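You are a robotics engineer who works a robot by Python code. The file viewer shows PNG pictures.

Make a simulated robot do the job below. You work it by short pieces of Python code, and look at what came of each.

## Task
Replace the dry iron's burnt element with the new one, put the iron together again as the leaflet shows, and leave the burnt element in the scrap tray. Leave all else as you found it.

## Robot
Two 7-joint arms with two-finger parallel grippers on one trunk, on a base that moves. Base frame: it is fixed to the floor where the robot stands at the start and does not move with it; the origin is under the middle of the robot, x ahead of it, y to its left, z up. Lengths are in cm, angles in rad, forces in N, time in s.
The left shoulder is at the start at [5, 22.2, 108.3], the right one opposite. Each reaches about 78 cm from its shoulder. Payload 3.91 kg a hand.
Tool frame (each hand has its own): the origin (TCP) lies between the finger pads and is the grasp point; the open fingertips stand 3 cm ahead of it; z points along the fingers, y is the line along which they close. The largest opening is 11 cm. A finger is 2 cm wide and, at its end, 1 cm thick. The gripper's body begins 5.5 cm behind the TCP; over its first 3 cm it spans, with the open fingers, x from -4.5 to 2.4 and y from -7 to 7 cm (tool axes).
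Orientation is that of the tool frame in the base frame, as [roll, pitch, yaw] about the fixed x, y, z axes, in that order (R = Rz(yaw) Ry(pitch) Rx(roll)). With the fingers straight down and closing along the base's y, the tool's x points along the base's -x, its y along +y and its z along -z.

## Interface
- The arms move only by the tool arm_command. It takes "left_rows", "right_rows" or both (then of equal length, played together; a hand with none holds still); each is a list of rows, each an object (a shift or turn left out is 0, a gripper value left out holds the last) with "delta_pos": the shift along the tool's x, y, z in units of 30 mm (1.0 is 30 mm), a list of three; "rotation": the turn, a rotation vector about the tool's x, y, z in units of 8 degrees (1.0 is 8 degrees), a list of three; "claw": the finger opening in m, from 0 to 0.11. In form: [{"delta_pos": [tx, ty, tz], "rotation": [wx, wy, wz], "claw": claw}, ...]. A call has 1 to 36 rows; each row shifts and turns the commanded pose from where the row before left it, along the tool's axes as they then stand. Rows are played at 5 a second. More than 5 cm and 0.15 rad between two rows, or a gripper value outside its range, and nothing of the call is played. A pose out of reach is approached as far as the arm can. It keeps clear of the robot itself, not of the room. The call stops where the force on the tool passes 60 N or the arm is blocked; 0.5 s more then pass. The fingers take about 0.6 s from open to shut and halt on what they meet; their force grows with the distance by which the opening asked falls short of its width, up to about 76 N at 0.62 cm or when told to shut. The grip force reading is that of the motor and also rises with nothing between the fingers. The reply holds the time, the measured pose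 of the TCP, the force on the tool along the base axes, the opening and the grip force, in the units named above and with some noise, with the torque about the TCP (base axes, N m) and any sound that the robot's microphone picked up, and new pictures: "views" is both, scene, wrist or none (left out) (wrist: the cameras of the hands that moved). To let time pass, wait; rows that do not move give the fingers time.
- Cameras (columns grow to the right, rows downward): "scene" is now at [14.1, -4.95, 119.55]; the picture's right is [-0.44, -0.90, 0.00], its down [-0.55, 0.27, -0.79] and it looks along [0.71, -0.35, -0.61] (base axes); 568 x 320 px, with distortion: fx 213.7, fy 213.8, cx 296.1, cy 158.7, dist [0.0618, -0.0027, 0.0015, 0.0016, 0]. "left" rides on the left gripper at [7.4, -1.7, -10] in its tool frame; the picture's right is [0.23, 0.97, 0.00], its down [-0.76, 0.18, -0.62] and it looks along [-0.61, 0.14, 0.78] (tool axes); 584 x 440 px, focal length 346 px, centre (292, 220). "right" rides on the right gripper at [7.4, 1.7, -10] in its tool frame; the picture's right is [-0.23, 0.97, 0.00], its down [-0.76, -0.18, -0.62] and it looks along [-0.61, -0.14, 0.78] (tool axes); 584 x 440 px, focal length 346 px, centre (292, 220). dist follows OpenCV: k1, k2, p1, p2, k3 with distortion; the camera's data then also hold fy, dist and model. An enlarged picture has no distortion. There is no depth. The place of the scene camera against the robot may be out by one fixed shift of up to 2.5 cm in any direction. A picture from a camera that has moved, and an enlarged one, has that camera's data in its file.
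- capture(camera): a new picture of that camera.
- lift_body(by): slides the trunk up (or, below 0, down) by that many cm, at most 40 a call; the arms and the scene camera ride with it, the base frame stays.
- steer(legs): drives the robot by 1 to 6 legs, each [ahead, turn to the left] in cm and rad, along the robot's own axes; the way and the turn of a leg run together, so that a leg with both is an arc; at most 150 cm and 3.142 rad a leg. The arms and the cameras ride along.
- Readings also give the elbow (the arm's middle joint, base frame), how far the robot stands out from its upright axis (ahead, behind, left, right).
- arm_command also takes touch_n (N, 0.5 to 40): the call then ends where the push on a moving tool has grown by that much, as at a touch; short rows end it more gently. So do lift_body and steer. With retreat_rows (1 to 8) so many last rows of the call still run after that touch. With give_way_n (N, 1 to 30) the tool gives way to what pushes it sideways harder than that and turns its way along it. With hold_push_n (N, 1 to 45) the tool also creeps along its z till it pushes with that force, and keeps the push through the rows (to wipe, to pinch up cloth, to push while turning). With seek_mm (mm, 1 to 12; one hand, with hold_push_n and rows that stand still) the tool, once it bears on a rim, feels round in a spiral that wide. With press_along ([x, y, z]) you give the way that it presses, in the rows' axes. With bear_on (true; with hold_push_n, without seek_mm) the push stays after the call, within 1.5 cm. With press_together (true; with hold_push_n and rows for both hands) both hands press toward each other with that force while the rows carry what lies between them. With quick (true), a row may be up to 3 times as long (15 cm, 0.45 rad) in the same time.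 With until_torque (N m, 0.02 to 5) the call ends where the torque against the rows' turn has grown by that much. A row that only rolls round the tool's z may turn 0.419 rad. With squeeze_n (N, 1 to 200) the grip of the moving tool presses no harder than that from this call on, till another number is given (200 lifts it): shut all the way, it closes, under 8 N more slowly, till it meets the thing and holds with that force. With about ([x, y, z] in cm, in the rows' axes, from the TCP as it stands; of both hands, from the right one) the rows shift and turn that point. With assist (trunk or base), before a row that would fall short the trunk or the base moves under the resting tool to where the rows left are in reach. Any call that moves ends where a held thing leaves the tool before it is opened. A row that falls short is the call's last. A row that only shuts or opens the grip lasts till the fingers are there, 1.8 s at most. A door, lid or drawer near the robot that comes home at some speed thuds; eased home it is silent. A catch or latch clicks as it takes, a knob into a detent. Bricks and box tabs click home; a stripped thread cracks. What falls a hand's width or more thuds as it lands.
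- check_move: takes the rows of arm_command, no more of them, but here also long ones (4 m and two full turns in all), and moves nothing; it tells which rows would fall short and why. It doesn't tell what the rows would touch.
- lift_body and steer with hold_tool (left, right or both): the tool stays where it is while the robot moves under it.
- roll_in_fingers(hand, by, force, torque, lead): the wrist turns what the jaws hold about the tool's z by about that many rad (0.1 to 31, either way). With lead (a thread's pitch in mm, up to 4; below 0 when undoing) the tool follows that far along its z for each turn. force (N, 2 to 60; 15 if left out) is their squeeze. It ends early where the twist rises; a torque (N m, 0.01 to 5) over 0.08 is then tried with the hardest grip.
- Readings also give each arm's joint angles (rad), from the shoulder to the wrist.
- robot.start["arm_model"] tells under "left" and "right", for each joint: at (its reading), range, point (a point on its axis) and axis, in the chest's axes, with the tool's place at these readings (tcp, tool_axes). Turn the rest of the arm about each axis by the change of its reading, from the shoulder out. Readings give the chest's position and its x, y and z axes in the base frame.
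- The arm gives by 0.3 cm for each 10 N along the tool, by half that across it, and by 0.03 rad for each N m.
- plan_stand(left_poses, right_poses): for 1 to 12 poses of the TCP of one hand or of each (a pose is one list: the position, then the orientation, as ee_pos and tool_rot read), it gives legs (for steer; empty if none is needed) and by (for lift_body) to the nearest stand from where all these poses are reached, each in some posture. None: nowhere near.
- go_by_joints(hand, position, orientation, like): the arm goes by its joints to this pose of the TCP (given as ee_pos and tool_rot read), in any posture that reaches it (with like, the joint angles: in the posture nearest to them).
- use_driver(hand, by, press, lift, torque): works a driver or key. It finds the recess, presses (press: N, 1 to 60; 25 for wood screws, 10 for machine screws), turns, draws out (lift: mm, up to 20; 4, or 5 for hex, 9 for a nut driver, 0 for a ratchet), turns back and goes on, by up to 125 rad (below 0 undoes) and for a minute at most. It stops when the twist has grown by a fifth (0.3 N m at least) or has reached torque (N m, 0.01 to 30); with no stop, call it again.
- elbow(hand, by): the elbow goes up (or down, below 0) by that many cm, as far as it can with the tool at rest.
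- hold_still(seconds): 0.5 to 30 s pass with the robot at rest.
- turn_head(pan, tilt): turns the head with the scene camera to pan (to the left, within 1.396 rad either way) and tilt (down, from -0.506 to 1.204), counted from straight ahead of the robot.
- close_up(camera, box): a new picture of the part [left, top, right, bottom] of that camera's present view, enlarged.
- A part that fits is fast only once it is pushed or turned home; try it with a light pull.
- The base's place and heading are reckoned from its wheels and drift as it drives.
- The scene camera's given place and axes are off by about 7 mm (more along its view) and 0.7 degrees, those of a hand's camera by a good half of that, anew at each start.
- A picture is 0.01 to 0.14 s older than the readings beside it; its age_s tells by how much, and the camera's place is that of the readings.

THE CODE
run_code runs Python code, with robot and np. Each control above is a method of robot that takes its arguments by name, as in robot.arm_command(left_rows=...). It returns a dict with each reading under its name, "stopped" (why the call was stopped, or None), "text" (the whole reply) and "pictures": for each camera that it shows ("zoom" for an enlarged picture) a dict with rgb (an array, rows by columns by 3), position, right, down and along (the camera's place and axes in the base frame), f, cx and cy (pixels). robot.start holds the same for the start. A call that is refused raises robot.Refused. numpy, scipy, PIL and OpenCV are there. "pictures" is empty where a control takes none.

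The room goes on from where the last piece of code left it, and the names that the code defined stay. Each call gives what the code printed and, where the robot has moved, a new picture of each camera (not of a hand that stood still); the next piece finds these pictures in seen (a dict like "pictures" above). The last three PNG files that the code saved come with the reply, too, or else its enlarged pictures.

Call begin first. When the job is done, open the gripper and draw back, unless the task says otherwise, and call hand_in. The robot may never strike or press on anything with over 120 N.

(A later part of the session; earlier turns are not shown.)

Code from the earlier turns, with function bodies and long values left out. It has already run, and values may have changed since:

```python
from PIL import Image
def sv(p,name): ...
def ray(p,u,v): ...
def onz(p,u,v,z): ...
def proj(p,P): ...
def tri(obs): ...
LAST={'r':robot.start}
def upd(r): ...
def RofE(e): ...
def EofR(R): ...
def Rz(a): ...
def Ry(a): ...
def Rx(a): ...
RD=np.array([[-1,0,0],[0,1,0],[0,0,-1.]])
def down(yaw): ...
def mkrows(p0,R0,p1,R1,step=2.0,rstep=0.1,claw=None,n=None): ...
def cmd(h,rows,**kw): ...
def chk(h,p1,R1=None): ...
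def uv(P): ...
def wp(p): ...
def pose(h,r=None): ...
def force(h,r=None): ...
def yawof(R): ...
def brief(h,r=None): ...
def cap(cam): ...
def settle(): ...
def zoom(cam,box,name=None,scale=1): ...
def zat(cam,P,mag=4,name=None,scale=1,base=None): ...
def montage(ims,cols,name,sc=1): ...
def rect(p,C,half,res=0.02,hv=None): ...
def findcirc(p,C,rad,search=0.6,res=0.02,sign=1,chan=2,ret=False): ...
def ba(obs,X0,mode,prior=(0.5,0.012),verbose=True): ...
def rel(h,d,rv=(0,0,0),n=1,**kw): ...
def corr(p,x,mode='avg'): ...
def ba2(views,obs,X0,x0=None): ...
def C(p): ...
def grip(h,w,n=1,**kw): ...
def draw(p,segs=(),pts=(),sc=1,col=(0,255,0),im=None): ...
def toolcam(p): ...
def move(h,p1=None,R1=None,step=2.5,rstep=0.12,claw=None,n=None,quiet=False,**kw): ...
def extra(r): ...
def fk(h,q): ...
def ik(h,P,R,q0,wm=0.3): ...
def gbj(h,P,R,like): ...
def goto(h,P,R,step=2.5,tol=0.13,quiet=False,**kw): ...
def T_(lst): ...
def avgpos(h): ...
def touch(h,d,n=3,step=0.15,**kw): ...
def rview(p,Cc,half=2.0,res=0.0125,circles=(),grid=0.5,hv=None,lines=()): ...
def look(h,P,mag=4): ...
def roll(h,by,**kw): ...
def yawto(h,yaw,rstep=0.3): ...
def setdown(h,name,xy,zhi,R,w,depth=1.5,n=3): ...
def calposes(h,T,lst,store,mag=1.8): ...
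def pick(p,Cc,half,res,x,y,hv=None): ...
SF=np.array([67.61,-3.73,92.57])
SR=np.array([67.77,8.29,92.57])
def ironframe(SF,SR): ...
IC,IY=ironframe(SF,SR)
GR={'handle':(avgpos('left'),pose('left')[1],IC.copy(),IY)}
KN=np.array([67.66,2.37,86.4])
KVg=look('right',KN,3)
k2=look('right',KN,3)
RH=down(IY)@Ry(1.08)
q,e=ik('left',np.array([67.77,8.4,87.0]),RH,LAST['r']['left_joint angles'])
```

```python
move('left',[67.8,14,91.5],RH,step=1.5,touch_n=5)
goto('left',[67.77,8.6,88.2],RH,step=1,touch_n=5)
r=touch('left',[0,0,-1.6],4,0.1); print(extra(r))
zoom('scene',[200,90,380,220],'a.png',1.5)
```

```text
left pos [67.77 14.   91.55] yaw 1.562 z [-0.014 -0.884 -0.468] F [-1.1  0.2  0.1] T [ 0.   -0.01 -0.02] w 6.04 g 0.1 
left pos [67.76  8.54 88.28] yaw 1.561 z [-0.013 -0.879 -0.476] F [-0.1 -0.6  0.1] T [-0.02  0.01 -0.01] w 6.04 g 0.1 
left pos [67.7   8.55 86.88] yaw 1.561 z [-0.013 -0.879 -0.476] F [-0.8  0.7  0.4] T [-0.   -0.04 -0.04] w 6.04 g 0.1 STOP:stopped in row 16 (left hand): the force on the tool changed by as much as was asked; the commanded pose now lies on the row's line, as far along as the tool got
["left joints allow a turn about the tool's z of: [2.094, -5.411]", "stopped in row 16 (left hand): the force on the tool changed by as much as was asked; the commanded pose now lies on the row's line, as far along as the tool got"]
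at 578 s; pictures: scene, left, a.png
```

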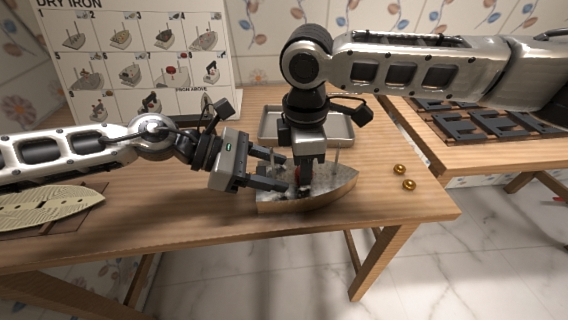

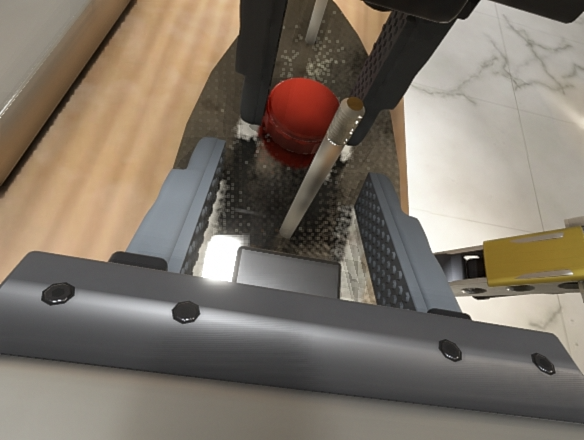

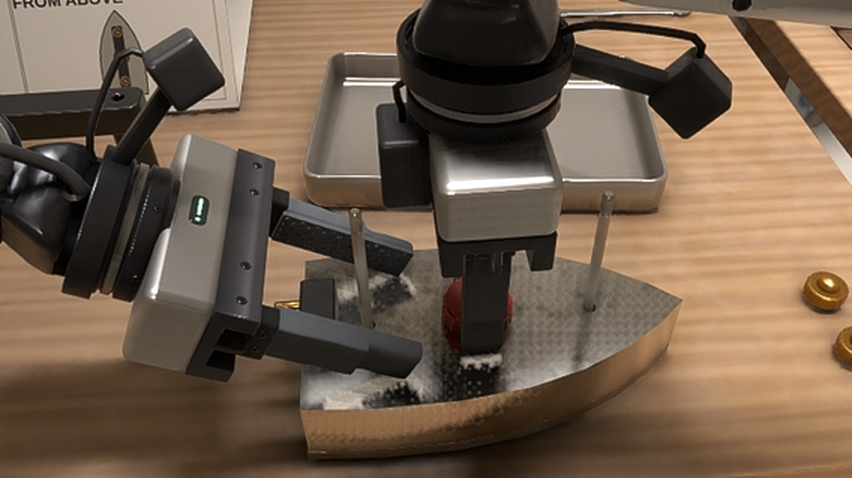

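```python
def press(h,N,n=6,**kw):
    R=pose(h)[1]
    r=upd(robot.arm_command(**{h+'_rows':[{}]*n},hold_push_n=N,press_along=[float(x) for x in R.T@np.array([0,0,-1.])],**kw)); brief(h); print(extra(r)); return r
press('left',22,8,bear_on=True)
grip('right',0,squeeze_n=45); settle(); brief('right'); brief('left')
for i in range(9):
    r=rel('right',[0,0,0.2],n=2); settle(); brief('right'); print('   left',pose('left')[0][2].round(2),force('left').round(1),extra(r)[1:])
    if r['stopped'] or force('right')[2]<-20 or pose('right')[0][2]>89.6: break
zoom('scene',[240,130,380,220],'a.png',1.5)
```

```text
left pos [67.94  8.45 86.87] yaw 1.557 z [-0.008 -0.892 -0.453] F [-0.4  0.7 18.4] T [-0.46  0.19 -0.04] w 6.04 g 0.1 
["left joints allow a turn about the tool's z of: [2.094, -5.411]"]
right pos [67.61  2.44 88.16] yaw 1.563 z [ 0.004 -0.    -1.   ] F [ 2.7  0.  -1.3] T [ 0.01 -0.14  0.04] w 3.64 g 44.1 
left pos [67.94  8.45 86.87] yaw 1.557 z [-0.008 -0.892 -0.453] F [-0.3  0.3 21. ] T [-0.5   0.17  0.01] w 6.04 g 0.1 
right pos [67.72  2.4  88.26] yaw 1.563 z [-0.003  0.    -1.   ] F [ 0.  -0.1 -0.7] T [ 0.   -0.01  0.  ] w 3.64 g 43.1 
   left 86.87 [-0.2  0.3 20.5] []
right pos [67.67  2.56 88.35] yaw 1.563 z [-0.003  0.    -1.   ] F [ 0.  -0.3 -0.4] T [ 0.    0.   -0.01] w 3.64 g 43.7 
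   left 86.87 [-0.1  0.2 21. ] []
right pos [67.72  2.65 88.6 ] yaw 1.563 z [-0.003  0.    -1.   ] F [ 0.4 -0.  -0.4] T [ 0.01 -0.02  0.  ] w 3.64 g 43.6 
   left 86.88 [ 0.1 -0.1 20.4] []
right pos [67.52  2.56 88.65] yaw 1.563 z [-0.003  0.    -1.   ] F [-1.2  0.3 -2.3] T [-0.    0.03  0.  ] w 3.64 g 43.8 
   left 86.88 [-0.3  0.5 20.8] []
right pos [67.54  2.49 89.17] yaw 1.563 z [-0.003  0.    -1.   ] F [-0.2 -0.5  0.1] T [-0.    0.01 -0.01] w 3.64 g 43.6 
   left 86.87 [ 0.1 -0.1 20.9] ['heard: pop']
right pos [67.68  2.62 89.25] yaw 1.563 z [-0.003  0.    -1.   ] F [-0.1 -0.1 -0.1] T [ 0.    0.   -0.03] w 3.64 g 43.7 
   left 86.87 [-0.1 -0.1 20.7] []
right pos [67.68  2.57 89.33] yaw 1.563 z [-0.003  0.    -1.   ] F [ 0.3  0.  -0.5] T [ 0.   -0.01  0.02] w 3.64 g 44.1 
   left 86.87 [ 0.4  0.2 20.9] []
right pos [67.59  2.6  89.62] yaw 1.563 z [-0.003  0.    -1.   ] F [ 0.3 -0.1 -0.1] T [-0.02 -0.01  0.01] w 3.64 g 43.4 
   left 86.87 [-0.2  0.2 20.6] []
at 591 s; pictures: scene, right, a.png
```

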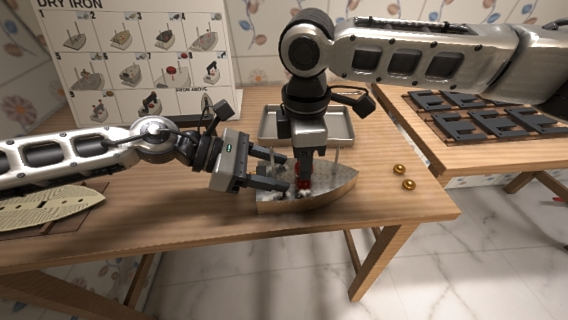

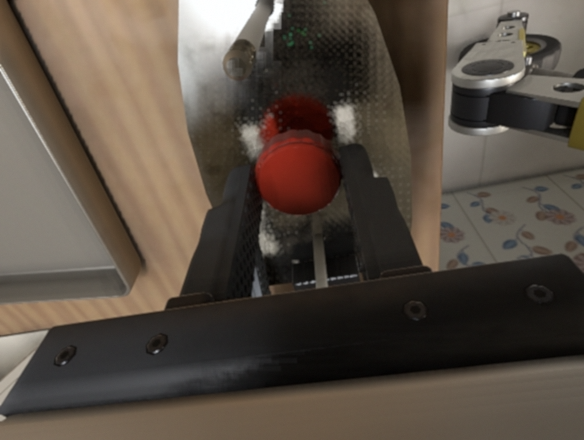

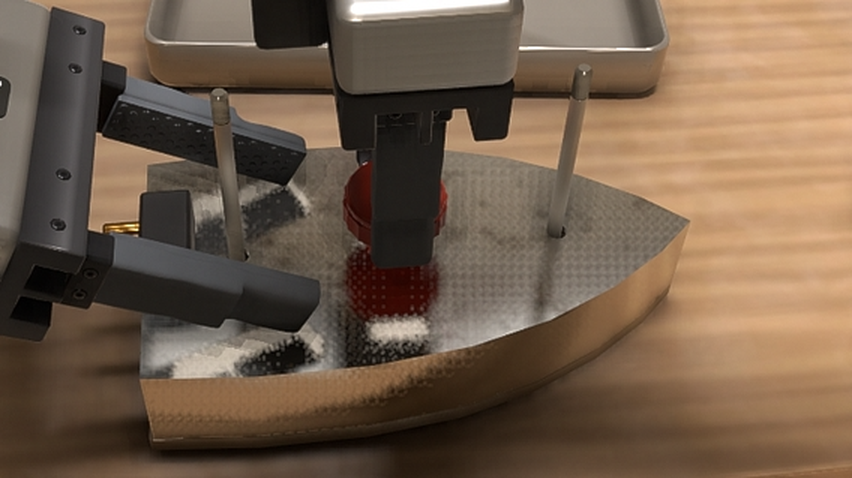

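```python
rel('right',[0,0,2],n=4); rel('right',[0,0,2],n=2); brief('right')
settle(); za=look('left',[67.66,2.4,85],5); zs=zoom('scene',[275,150,340,187])
rel('left',[0,0,1.5],n=4); brief('left')
move('left',[67.8,14,91.5],RH,step=1.5,quiet=True); move('left',[67.8,24,96],RH)
goto('right',[67.66,2.4,100],down(IY)); settle(); zb=look('left',pose('right')[0]-[0,0,3],4)
montage([za['rgb'],zb['rgb'],zs['rgb']],3,'a.png')
```

```text
right pos [67.67  2.46 93.5 ] yaw 1.563 z [-0.003  0.    -1.   ] F [-0.6 -0.2 -1.3] T [-0.    0.01 -0.05] w 3.64 g 43.6 
left pos [67.75  8.63 87.21] yaw 1.564 z [-0.018 -0.879 -0.476] F [0.2 0.2 0.3] T [0.03 0.01 0.02] w 6.04 g 0.1 
left pos [67.84 24.13 96.12] yaw 1.557 z [-0.015 -0.884 -0.467] F [ 0.  -0.1  0.5] T [ 0.02 -0.04 -0.02] w 6.04 g 0.0 
right pos [ 67.62   2.49 100.15] yaw 1.559 z [ 0.003  0.001 -1.   ] F [-0.1 -1.  -0.5] T [-0.01  0.02 -0.02] w 3.64 g 43.9
at 601 s; pictures: scene, right, left, a.png
```

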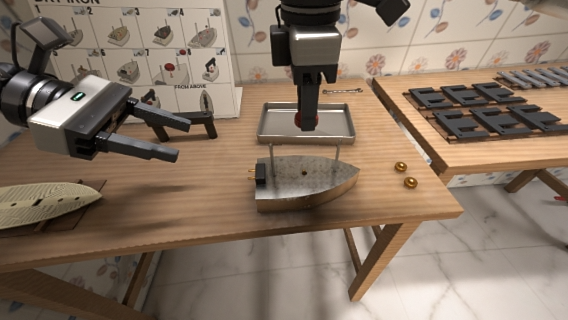

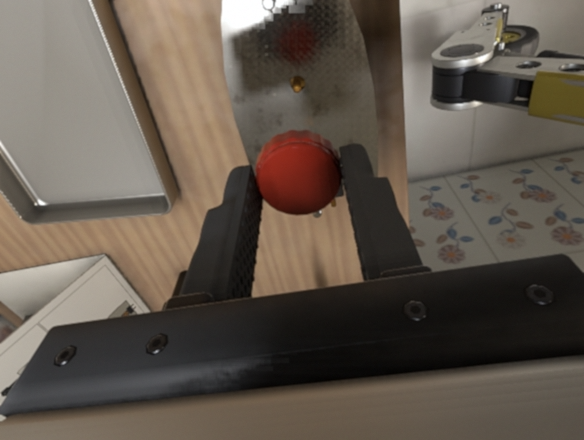

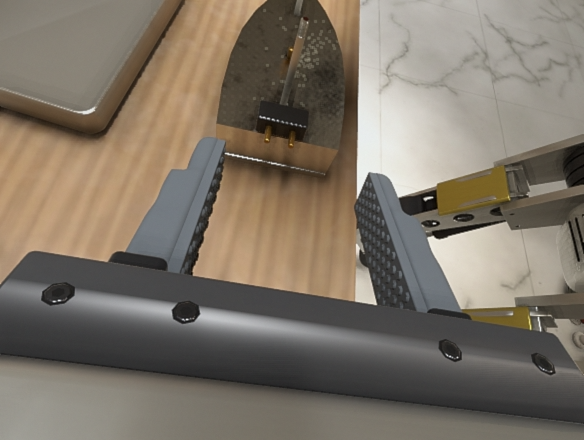

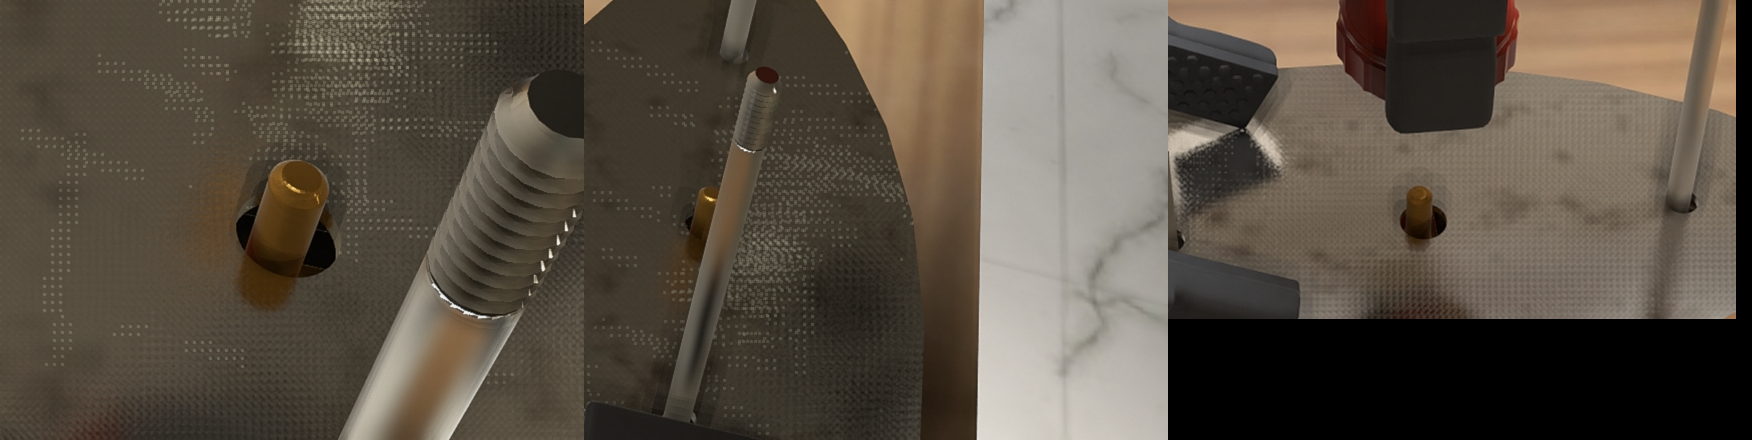

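```python
goto('right',[76,-20.5,100],down(0)); goto('right',[76,-20.5,87],down(0))
if setdown('right','knob',(76,-20.5),84.2,down(0),5.2,depth=1.6):
    rel('right',[0,0,4],n=4); settle(); z=look('right',[76,-20.5,81.5],3); Image.fromarray(rview(z,[76,-20.5,81.5],2.6,0.0125,circles=[([76,-20.5],1.7)])).save('a.png')
    goto('right',[68,-24,100],down(0),quiet=True)
```

```text
right pos [ 75.98 -20.54  99.98] yaw -0.002 z [ 0.     0.003 -1.   ] F [0.6 0.8 1.1] T [-0.03  0.01  0.02] w 3.64 g 44.2 
right pos [ 75.92 -20.52  87.  ] yaw -0.002 z [ 0.     0.003 -1.   ] F [ 0.5  0.5 -0.4] T [-0.04 -0.04  0.  ] w 3.64 g 44.4 
right pos [ 75.96 -20.56  84.2 ] yaw -0.001 z [ 0.     0.001 -1.   ] F [ 0.1  0.  -0.3] T [ 0.03 -0.02  0.03] w 3.64 g 43.5 
right pos [ 76.   -20.55  83.41] yaw -0.001 z [ 0.     0.001 -1.   ] F [-0.   0.1 -0.1] T [-0.   -0.02  0.  ] w 3.64 g 44.1 STOP:stopped in row 13 (right hand): the force on the tool changed by as much as was asked; the commanded pose now lies on the row's line, as far along as the tool got
knob [ 76.016 -20.51   83.394]
right pos [ 76.   -20.55  83.41] yaw -0.001 z [ 0.     0.001 -1.   ] F [ 0.2  0.1 -0.3] T [-0.01 -0.    0.01] w 5.16 g 0.0
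at 617 s; pictures: scene, right, a.png
```

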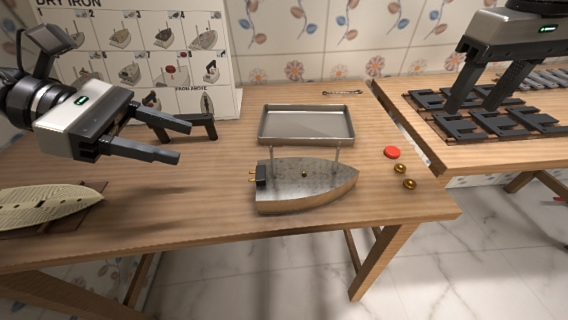

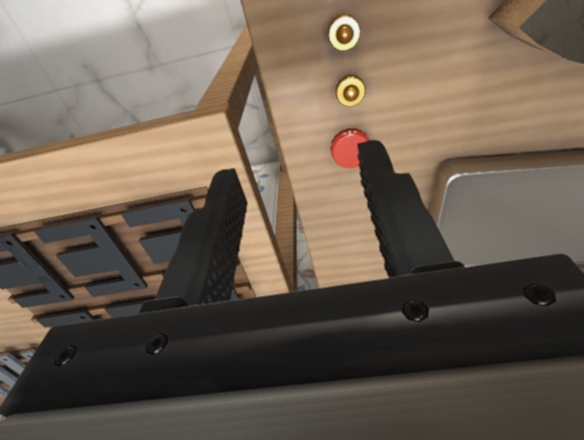

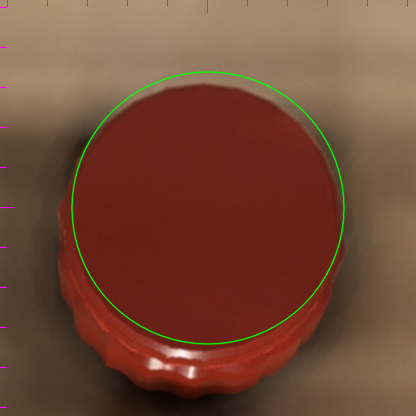

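```python
move('left',[67.7,20,102],down(IY),claw=11,quiet=True)
goto('left',[69.5,7,103],down(IY)); settle(); CV1=C(cap('left'))
goto('left',[69.5,-1,103],down(IY)); settle(); CV2=C(cap('left'))
Cc=np.array([67.69,2.28,84.65])
L=[[(67.69+s*5.3+ (v-2.28)*0.0133,v) for v in (-4,12)] for s in (1,-1)]+[[SF,SR]]
a=rview(CV1,Cc,6.5,0.02,hv=12,grid=1,lines=L,circles=[(SF,0.3),(SR,0.3)]); b=rview(CV2,Cc,6.5,0.02,hv=12,grid=1,lines=L,circles=[(SF,0.3),(SR,0.3)])
Image.fromarray(np.vstack([a,b])).save('a.png')
```

```text
left pos [ 69.56   7.1  102.88] yaw 1.557 z [-0.003 -0.001 -1.   ] F [-0.  -1.1  0. ] T [-0.01  0.02 -0.02] w 10.99 g 0.0 
left pos [ 69.4   -1.02 102.95] yaw 1.559 z [-0.002  0.005 -1.   ] F [-1.2  0.1  0.1] T [ 0.03 -0.05  0.03] w 10.99 g 0.2
at 627 s; pictures: scene, left, a.png
```

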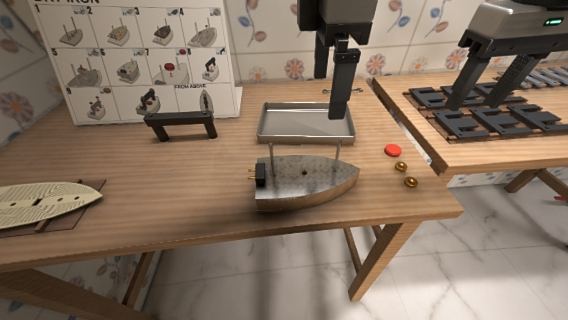

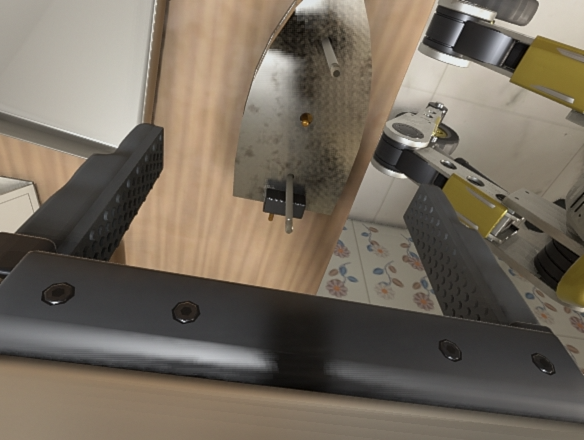

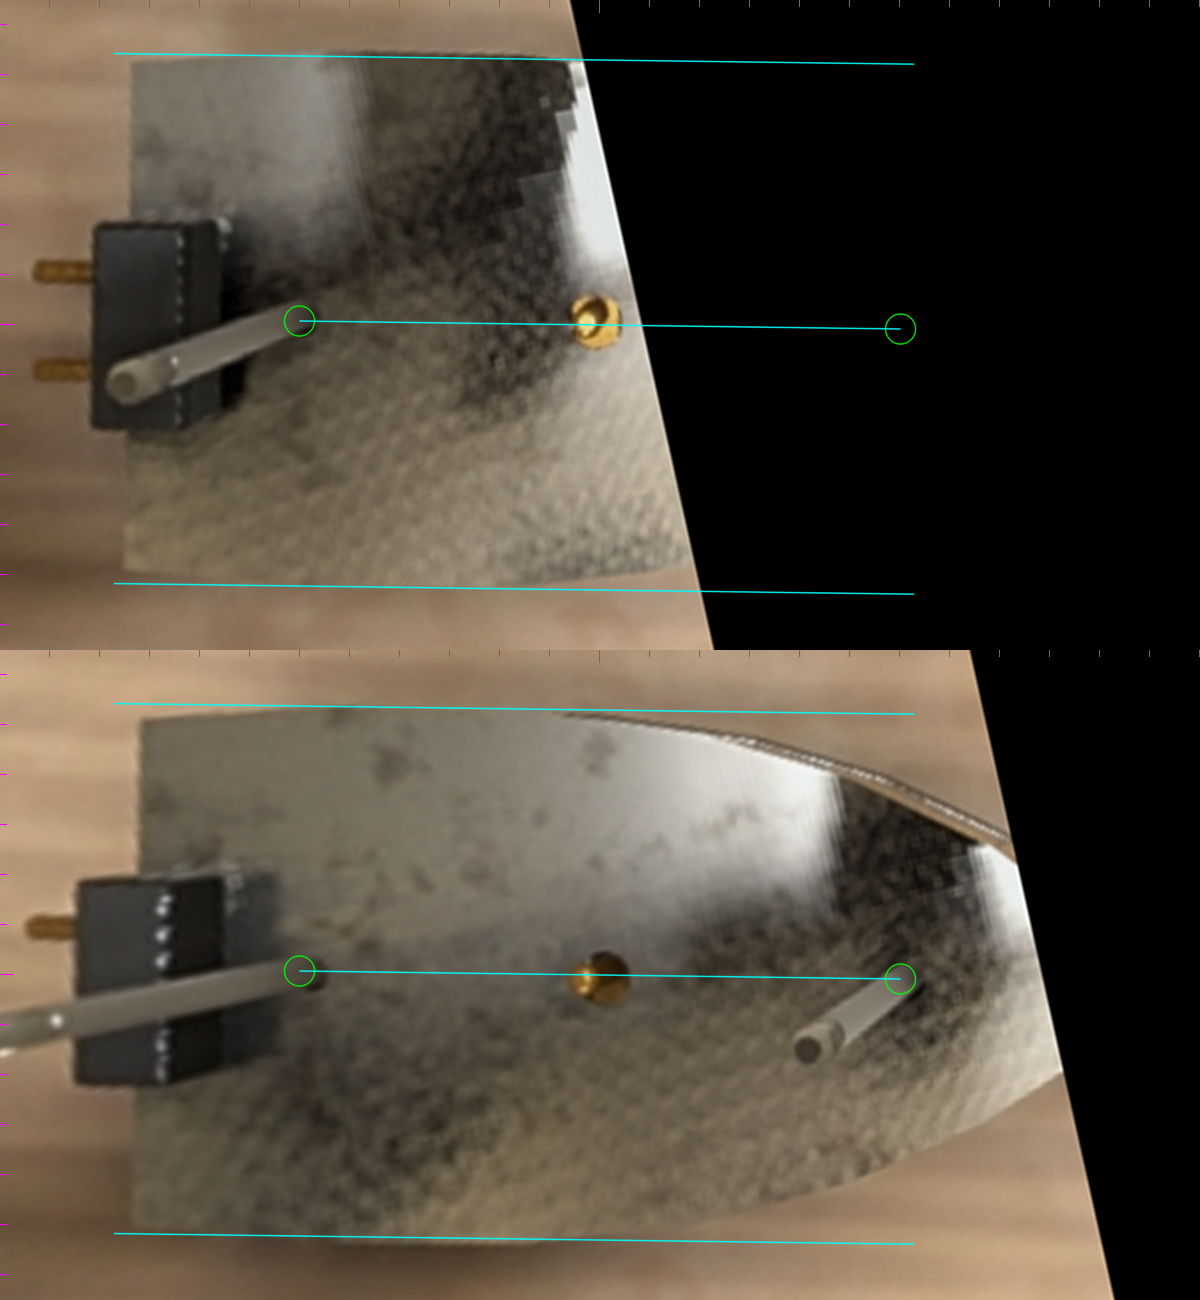

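```python
goto('left',[67.66,2.3,97],down(IY),quiet=True)
goto('left',[67.66,2.3,88.1],down(IY),step=1,tol=0.1); settle()
def tview(z,x,y,zz,half,res,hv=None,**kw):
    # view in the tool's frame, turned so that tool -x is up and +y is left (as down(0))
    q=toolcam(z); q=dict(q)
    for k in ('position','right','down','along'): q[k]=RD@q[k]
    return rview(q,[-x,y,-zz],half,res,hv=hv,**kw)
def rawzoom(h,Pt,mag):
    b=cap(h); u,v=proj(toolcam(b),Pt); w=584/mag/2; hh=440/mag/2
    u=min(max(u,w),584-w); v=min(max(v,hh),440-hh)
    return zoom(h,[u-w,v-hh,u+w,v+hh])
zl=rawzoom('left',[0,-5.3,3.4],4); zr=rawzoom('left',[0,5.3,3.4],4)
zt=pose('left')[0][2]-84.65
a=tview(zr,0,5.3,zt,2.5,0.01,hv=1.5,lines=[[(-2.5,5.5),(2.5,5.5)]]); b=tview(zl,0,-5.3,zt,2.5,0.01,hv=1.5,lines=[[(-2.5,-5.5),(2.5,-5.5)]])
Image.fromarray(np.hstack([a,b])).save('a.png')
```

```text
left pos [67.74  2.23 88.23] yaw 1.552 z [-0.001 -0.001 -1.   ] F [ 0.6 -0.1  0. ] T [-0.    0.01 -0.01] w 10.99 g 0.1
at 633 s; pictures: scene, left, a.png
```

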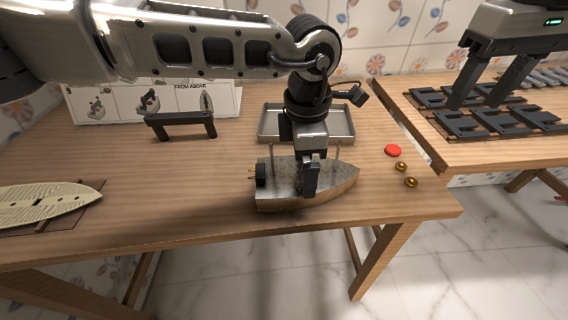

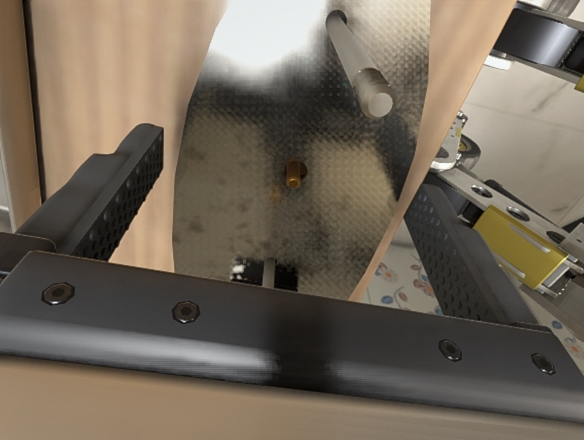

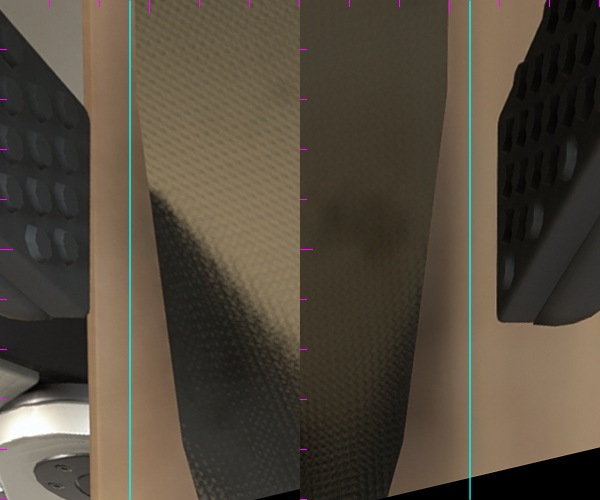

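```python
rel('left',[-0.09,0,0],[0,0,0.004],n=2)
r=touch('left',[0,0,-2.15],3,0.12); print(extra(r)[1:])
if not r['stopped']:
    grip('left',0,squeeze_n=35); settle(); brief('left')
    GR['cover']=(avgpos('left'),pose('left')[1],IC.copy(),IY); print(GR['cover'][0]); CVg=cap('left')
zoom('scene',[240,130,380,220],'a.png')
```

```text
left pos [67.66  2.24 86.11] yaw 1.563 z [-0.001 -0.001 -1.   ] F [-0.3 -0.7 -0.1] T [0.01 0.02 0.01] w 10.99 g 0.0 
[]
left pos [67.67  2.24 86.1 ] yaw 1.563 z [-0.001 -0.001 -1.   ] F [0.1 0.3 0. ] T [ 0.05 -0.01 -0.01] w 10.5 g 32.0 
[67.6    2.244 86.012]
at 638 s; pictures: scene, left, a.png
```

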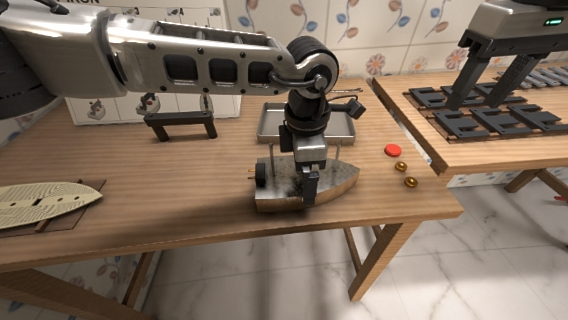

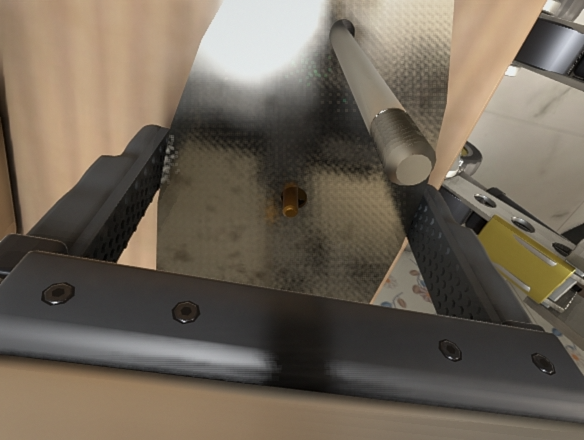

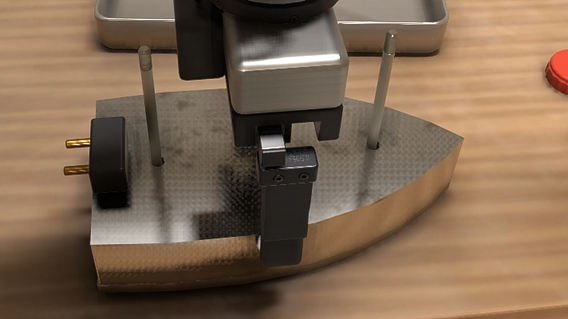

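```python
def lift(h,total,first=1.0,seg=2.5,lim=7,step=0.3):
    done=0
    while done<total-1e-6:
        d=min(first if done==0 else seg,total-done); r=rel(h,[0,0,d],n=int(np.ceil(d/step)),touch_n=lim); brief(h); done+=d
        if r['stopped']: return False
    return True
ok=lift('left',8.5)
zoom('scene',[220,90,400,220],'a.png',1.5)
```

```text
left pos [67.5   2.38 86.73] yaw 1.563 z [-0.001 -0.003 -1.   ] F [ 2.7  0.2 -4.3] T [-0.05 -0.   -0.06] w 10.5 g 31.7 
left pos [67.63  2.25 89.49] yaw 1.563 z [-0.001 -0.003 -1.   ] F [ 0.3 -0.7 -3.1] T [-0.04 -0.01 -0.01] w 10.5 g 32.3 
left pos [67.57  2.26 92.01] yaw 1.563 z [ 0.001 -0.003 -1.   ] F [ 0.5 -0.1 -3.3] T [-0.05 -0.02 -0.05] w 10.5 g 32.0 
left pos [67.52  2.38 94.56] yaw 1.563 z [-0.001 -0.003 -1.   ] F [-1.5 -0.1 -3.5] T [-0.04 -0.02  0.01] w 10.5 g 31.7
at 646 s; pictures: scene, left, a.png
```

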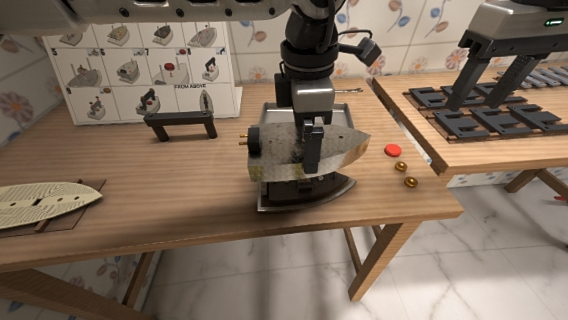

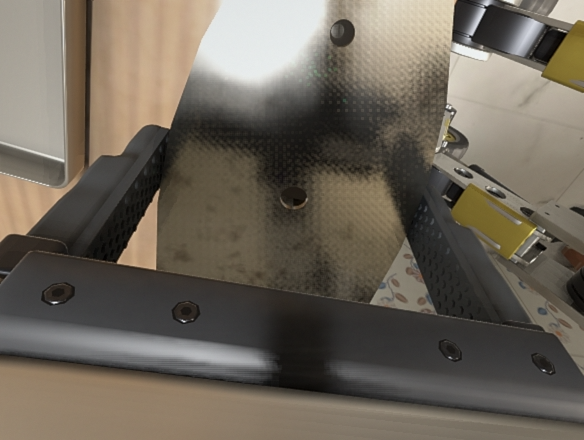

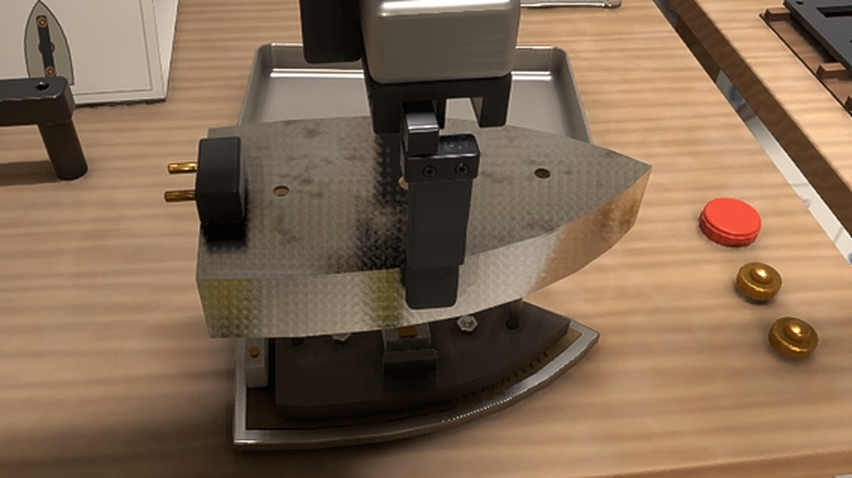

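```python
ok=lift('left',6.5,first=2.5)
if ok:
    goto('left',[76.5,28.5,101],down(1.57)); goto('left',[76.5,28.5,89],down(1.57),step=1.5)
    if setdown('left','cover',(76.5,28.5),86.0,down(1.57),11,depth=1.6):
        CVp=cap('left'); r=rel('left',[0,0,2.5],n=10,touch_n=3); brief('left'); rel('left',[0,0,12],n=5)
```

```text
left pos [67.59  2.28 96.9 ] yaw 1.563 z [-0.001 -0.003 -1.   ] F [ 1.4  1.3 -3.3] T [-0.04  0.   -0.01] w 10.5 g 32.4 
left pos [67.64  2.24 99.6 ] yaw 1.563 z [-0.001 -0.003 -1.   ] F [ 0.1  0.9 -2.6] T [ 0.   -0.03  0.  ] w 10.5 g 31.8 
left pos [ 67.67   2.38 101.04] yaw 1.563 z [-0.001 -0.003 -1.   ] F [-0.2  0.9 -2.4] T [-0.05 -0.03 -0.02] w 10.5 g 31.4 
left pos [ 76.6   28.47 101.03] yaw 1.573 z [-0.    -0.001 -1.   ] F [-0.3  0.2 -3. ] T [-0.06 -0.01  0.03] w 10.5 g 32.4 
left pos [76.53 28.51 88.99] yaw 1.563 z [ 0.001  0.005 -1.   ] F [ 0.1  0.6 -2. ] T [-0.02  0.   -0.04] w 10.5 g 32.4 
left pos [76.4  28.61 85.99] yaw 1.570 z [ 0.001 -0.001 -1.   ] F [ 0.2 -0.1 -3.2] T [-0.05 -0.   -0.01] w 10.5 g 31.7 
left pos [76.53 28.57 85.13] yaw 1.572 z [ 0.001 -0.001 -1.   ] F [ 1.1  0.2 -3.2] T [-0.06 -0.03 -0.01] w 10.5 g 31.8 STOP:stopped in row 16 (left hand): the force on the tool changed by as much as was asked; the commanded pose now lies on the row's line, as far along as the tool got
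cover [76.332 28.508 85.126]
left pos [76.34 28.59 85.16] yaw 1.572 z [ 0.001 -0.001 -1.   ] F [-0.2 -0.3 -0.2] T [-0.02  0.02  0.  ] w 11.0 g 0.1 
left pos [76.28 28.54 87.79] yaw 1.570 z [ 0.001 -0.001 -1.   ] F [-0.8 -0.4 -0.4] T [0.   0.01 0.03] w 11.0 g 0.0
at 671 s; pictures: scene, left
```

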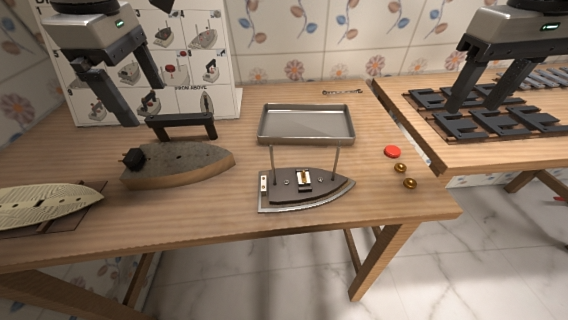

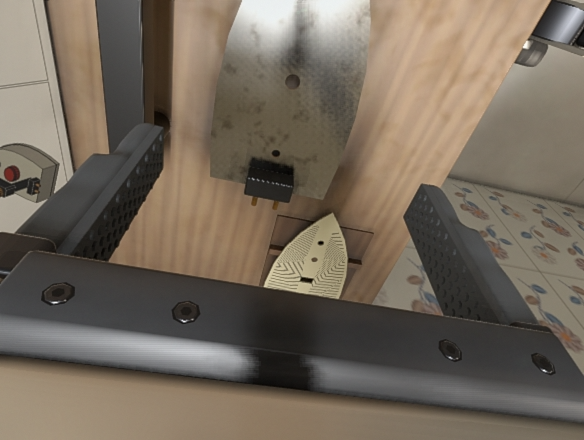

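```python
move('left',[66,42,103],down(1.57),quiet=True)
zoom('scene',[250,135,365,220],'a.png',2)
TV=[]
goto('right',[64,2.3,98],down(0),claw=11); settle(); TV.append(look('right',[67.7,2.3,82.5],2.2))
goto('right',[66,2.3,98],down(IY)); settle(); TV.append(look('right',[67.7,2.3,82.5],2.2))
yawto('right',3.14); goto('right',[71,2.3,98],down(3.14)); settle(); TV.append(look('right',[67.7,2.3,82.5],2.2))
montage([t['rgb'] for t in TV],2,'b.png',1.3)
```

```text
OFF by [ 0.325 -0.613  0.32 ] ["left joints allow a turn about the tool's z of: [2.094, -3.84]"]
right pos [64.04  2.27 97.99] yaw -0.000 z [ 0.003  0.001 -1.   ] F [0.1 0.8 0.1] T [-0.    0.03  0.  ] w 10.97 g 0.0 
right pos [65.95  2.23 98.16] yaw 1.560 z [ 0.003 -0.    -1.   ] F [-0.9  0.5  0.5] T [ 0.01 -0.    0.01] w 10.97 g 0.0 
right pos [70.99  2.34 98.  ] yaw 3.141 z [ 0.004 -0.002 -1.   ] F [ 0.7 -0.5 -0.7] T [-0.    0.01 -0.02] w 10.97 g 0.0
at 687 s; pictures: scene, right, left, a.png, b.png
```

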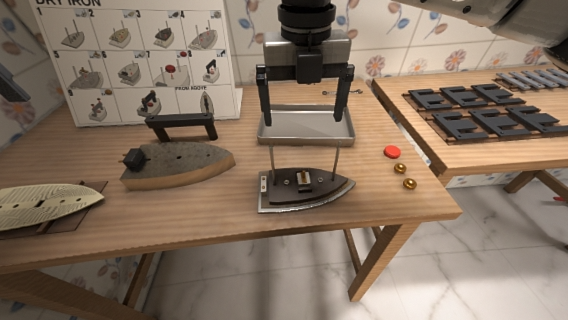

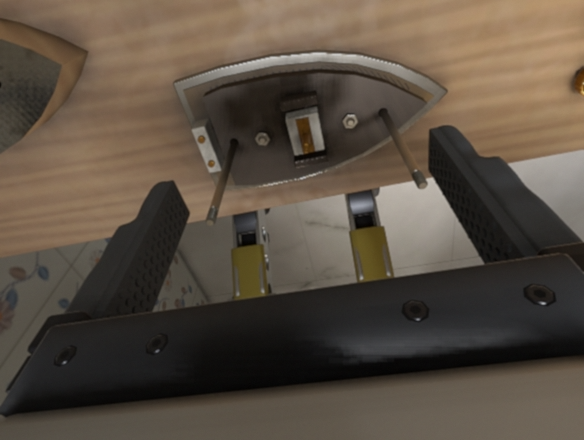

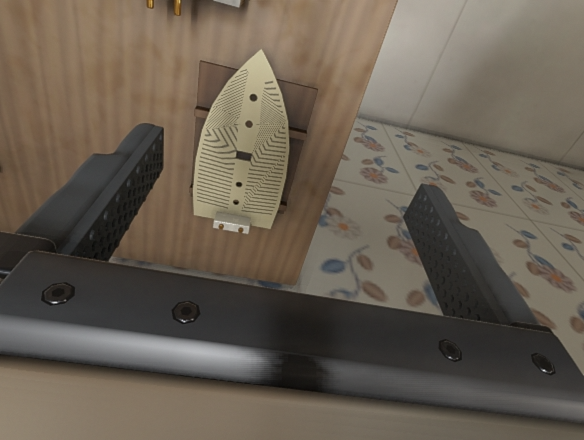

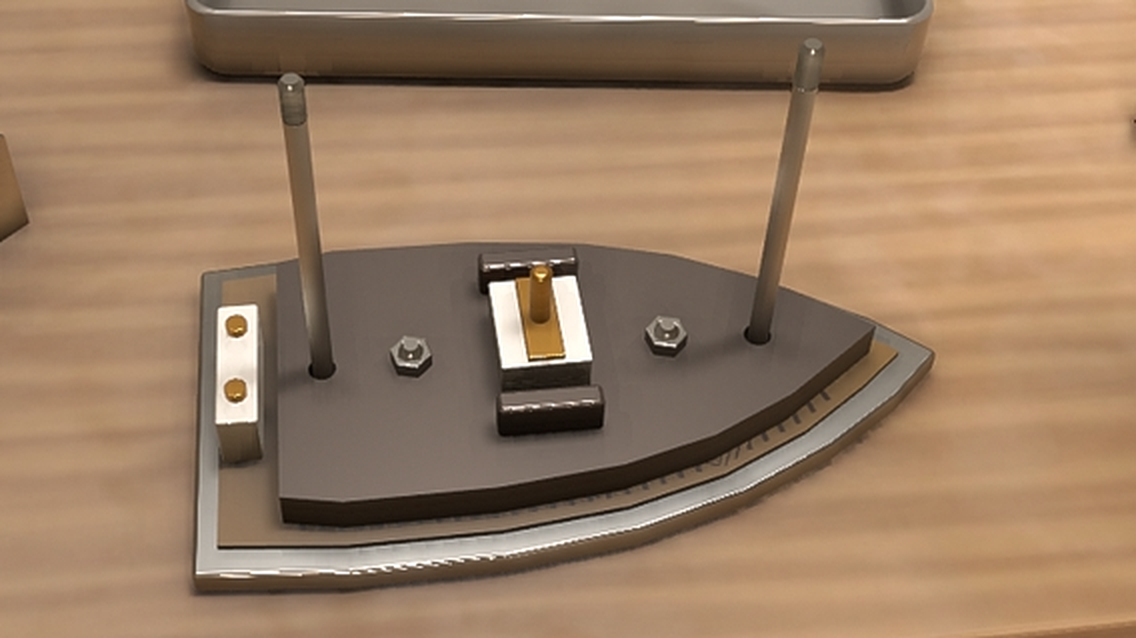

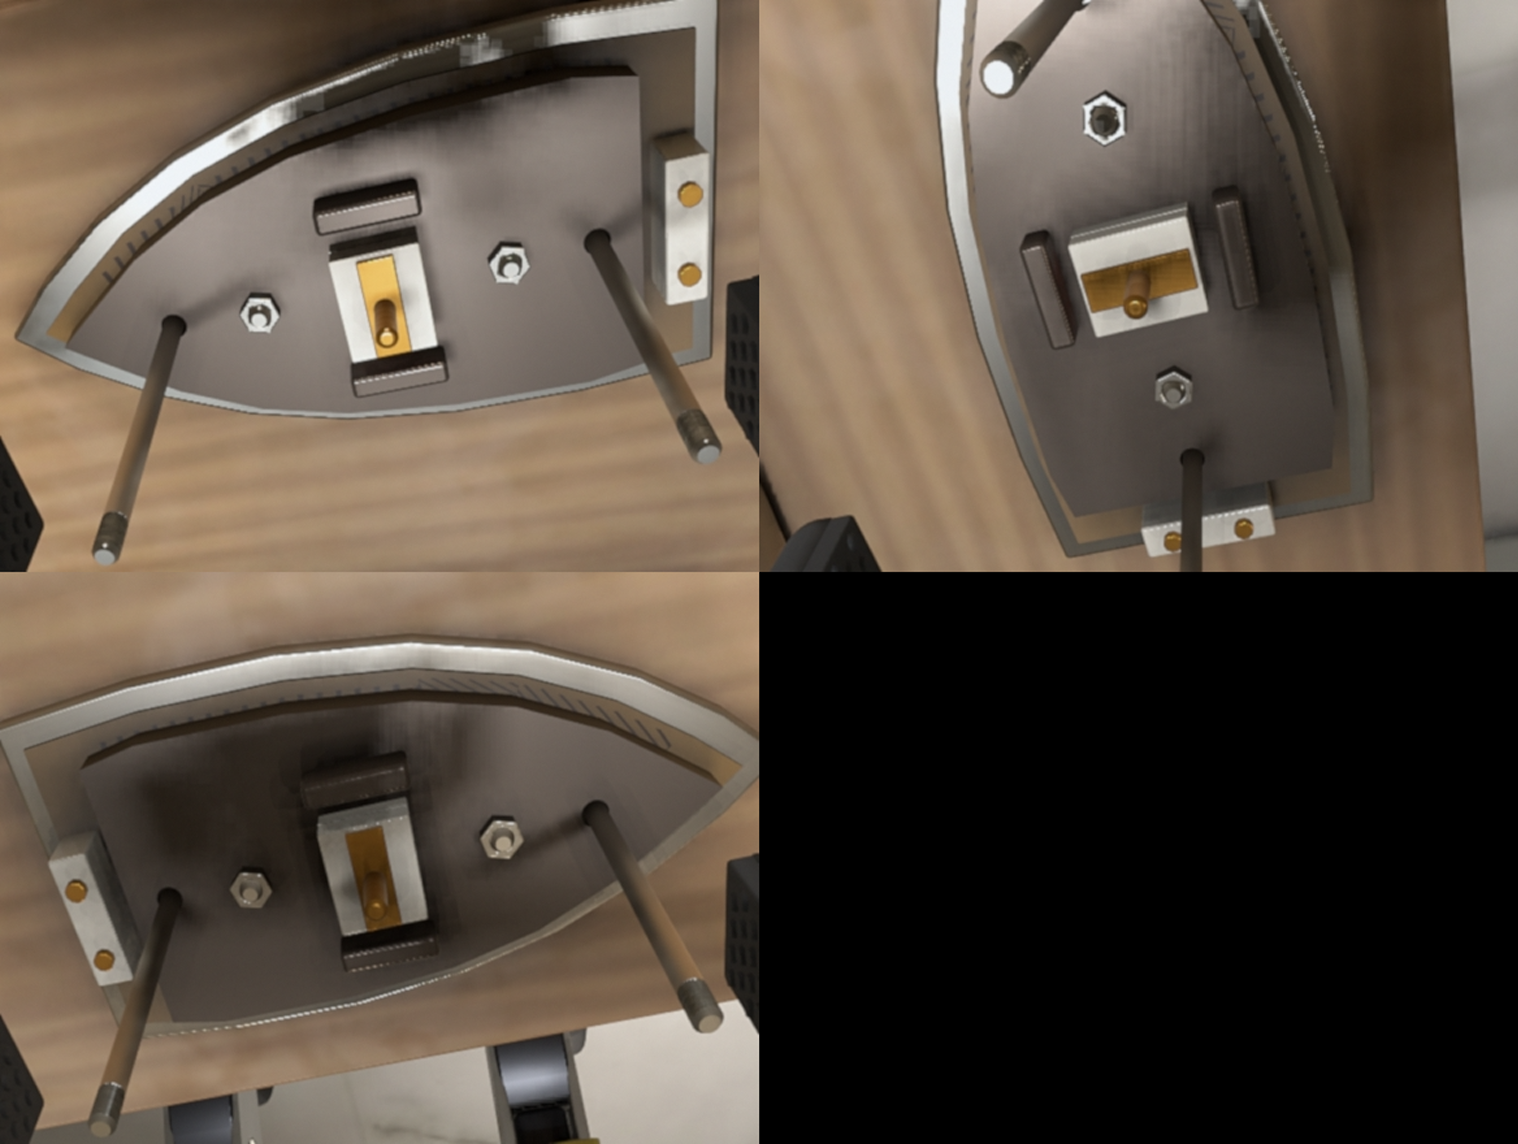

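```python
def T3(*pts):
    o=[]
    for x,y in pts:
        i=0 if (x<759 and y<572) else (1 if y<572 else 2)
        o.append((TV[i],(x-(759.2 if i==1 else 0))/1.3,(y-(572 if i==2 else 0))/1.3))
    return tri(o)
F=dict(hexF=[(259,320),(1105,125),(503,843)],hexR=[(511,270),(1174,395),(251,895)],SF=[(104,555),(998,77),(708,1022)],SR=[(708,454),(100,1128)],shaft=[(388,337),(1137,305),(375,909)],
 plate_rn=[(638,76),(1332,467),(172,1021)],plate_tip=[(66,348),(721,785)],th_nf=[(330,261),(1188,217),(428,919)],th_fr=[(439,346),(1097,335),(318,826)],lug_nf=[(317,227),(1228,196),(438,947)],
 pin_n=[(690,194),(1245,529),(104,959)],pin_f=[(689,273),(1173,542),(77,890)],sole_rf=[(713,357),(1068,557)],nutF=[(259,314),(1105,120),(501,839)],nutR=[(509,264),(1173,389),(250,890)])
for k,v in F.items(): print(k,*T3(*v))
Image.fromarray(np.vstack([rview(TV[1],[67.7,2.3,82.6],3.5,0.0125,hv=7,grid=1),rview(TV[0],[67.7,2.3,82.6],3.5,0.0125,hv=7,grid=1)])).save('a.png')
```

```text
hexF [67.635 -1.021 83.105] [0.051, 0.051, 0.036]
hexR [67.685  5.887 83.133] [0.03, 0.032, 0.024]
SF [67.629 -3.635 92.671] [0.044, 0.003, 0.041]
SR [67.742  8.295 92.713] [0.026, 0.026]
shaft [67.688  2.464 85.477] [0.04, 0.05, 0.038]
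plate_rn [63.79   9.552 82.31 ] [0.061, 0.038, 0.055]
plate_tip [67.643 -6.88  82.312] [0.048, 0.048]
th_nf [66.185  1.283 83.651] [0.017, 0.029, 0.016]
th_fr [69.264  3.653 83.432] [0.061, 0.105, 0.056]
lug_nf [65.217  1.125 83.54 ] [0.075, 0.097, 0.033]
pin_n [66.666 10.554 83.114] [0.052, 0.062, 0.038]
pin_f [68.849 10.521 83.099] [0.047, 0.049, 0.02]
sole_rf [72.806 11.738 80.966] [0.01, 0.01]
nutF [67.625 -1.036 82.766] [0.052, 0.016, 0.046]
nutR [67.692  5.902 82.762] [0.046, 0.014, 0.059]
at 687 s; pictures: a.png
```

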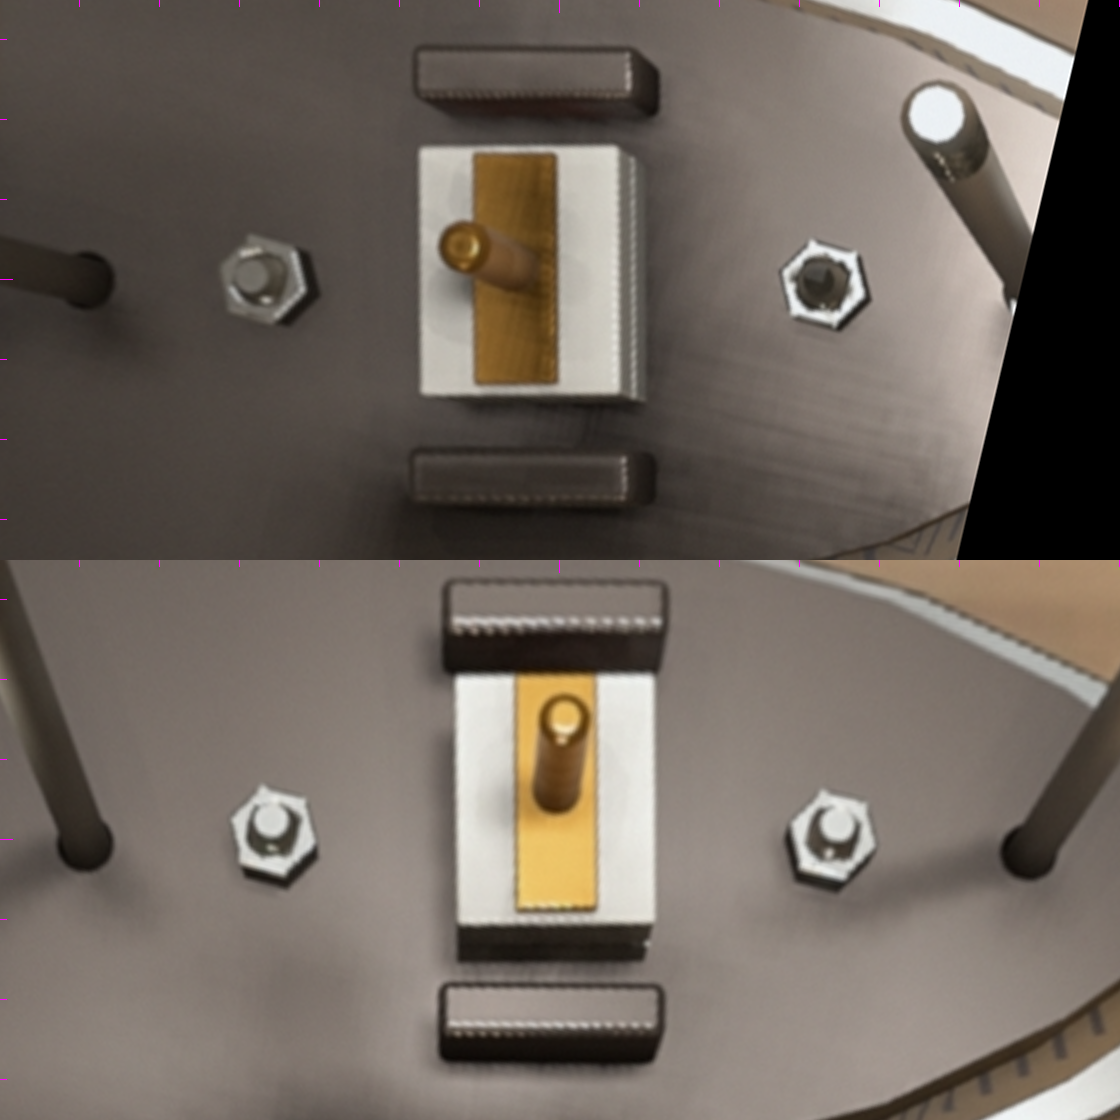

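```python
yawto('right',0); move('right',[60,-26,103],down(0),quiet=True)
ims=[]
for pan,tilt in [(0.6,0.55),(-0.9,0.55),(0.0,1.15)]:
    r=upd(robot.turn_head(pan=pan,tilt=tilt)); ims.append(r['pictures']['scene']['rgb'])
r=upd(robot.turn_head(pan=-0.1,tilt=0.8))
ims.append(zoom('scene',[312,75,376,110])['rgb'])
montage(ims,2,'a.png',1.3)
```

```text
at 699 s; pictures: scene, right, a.png
```

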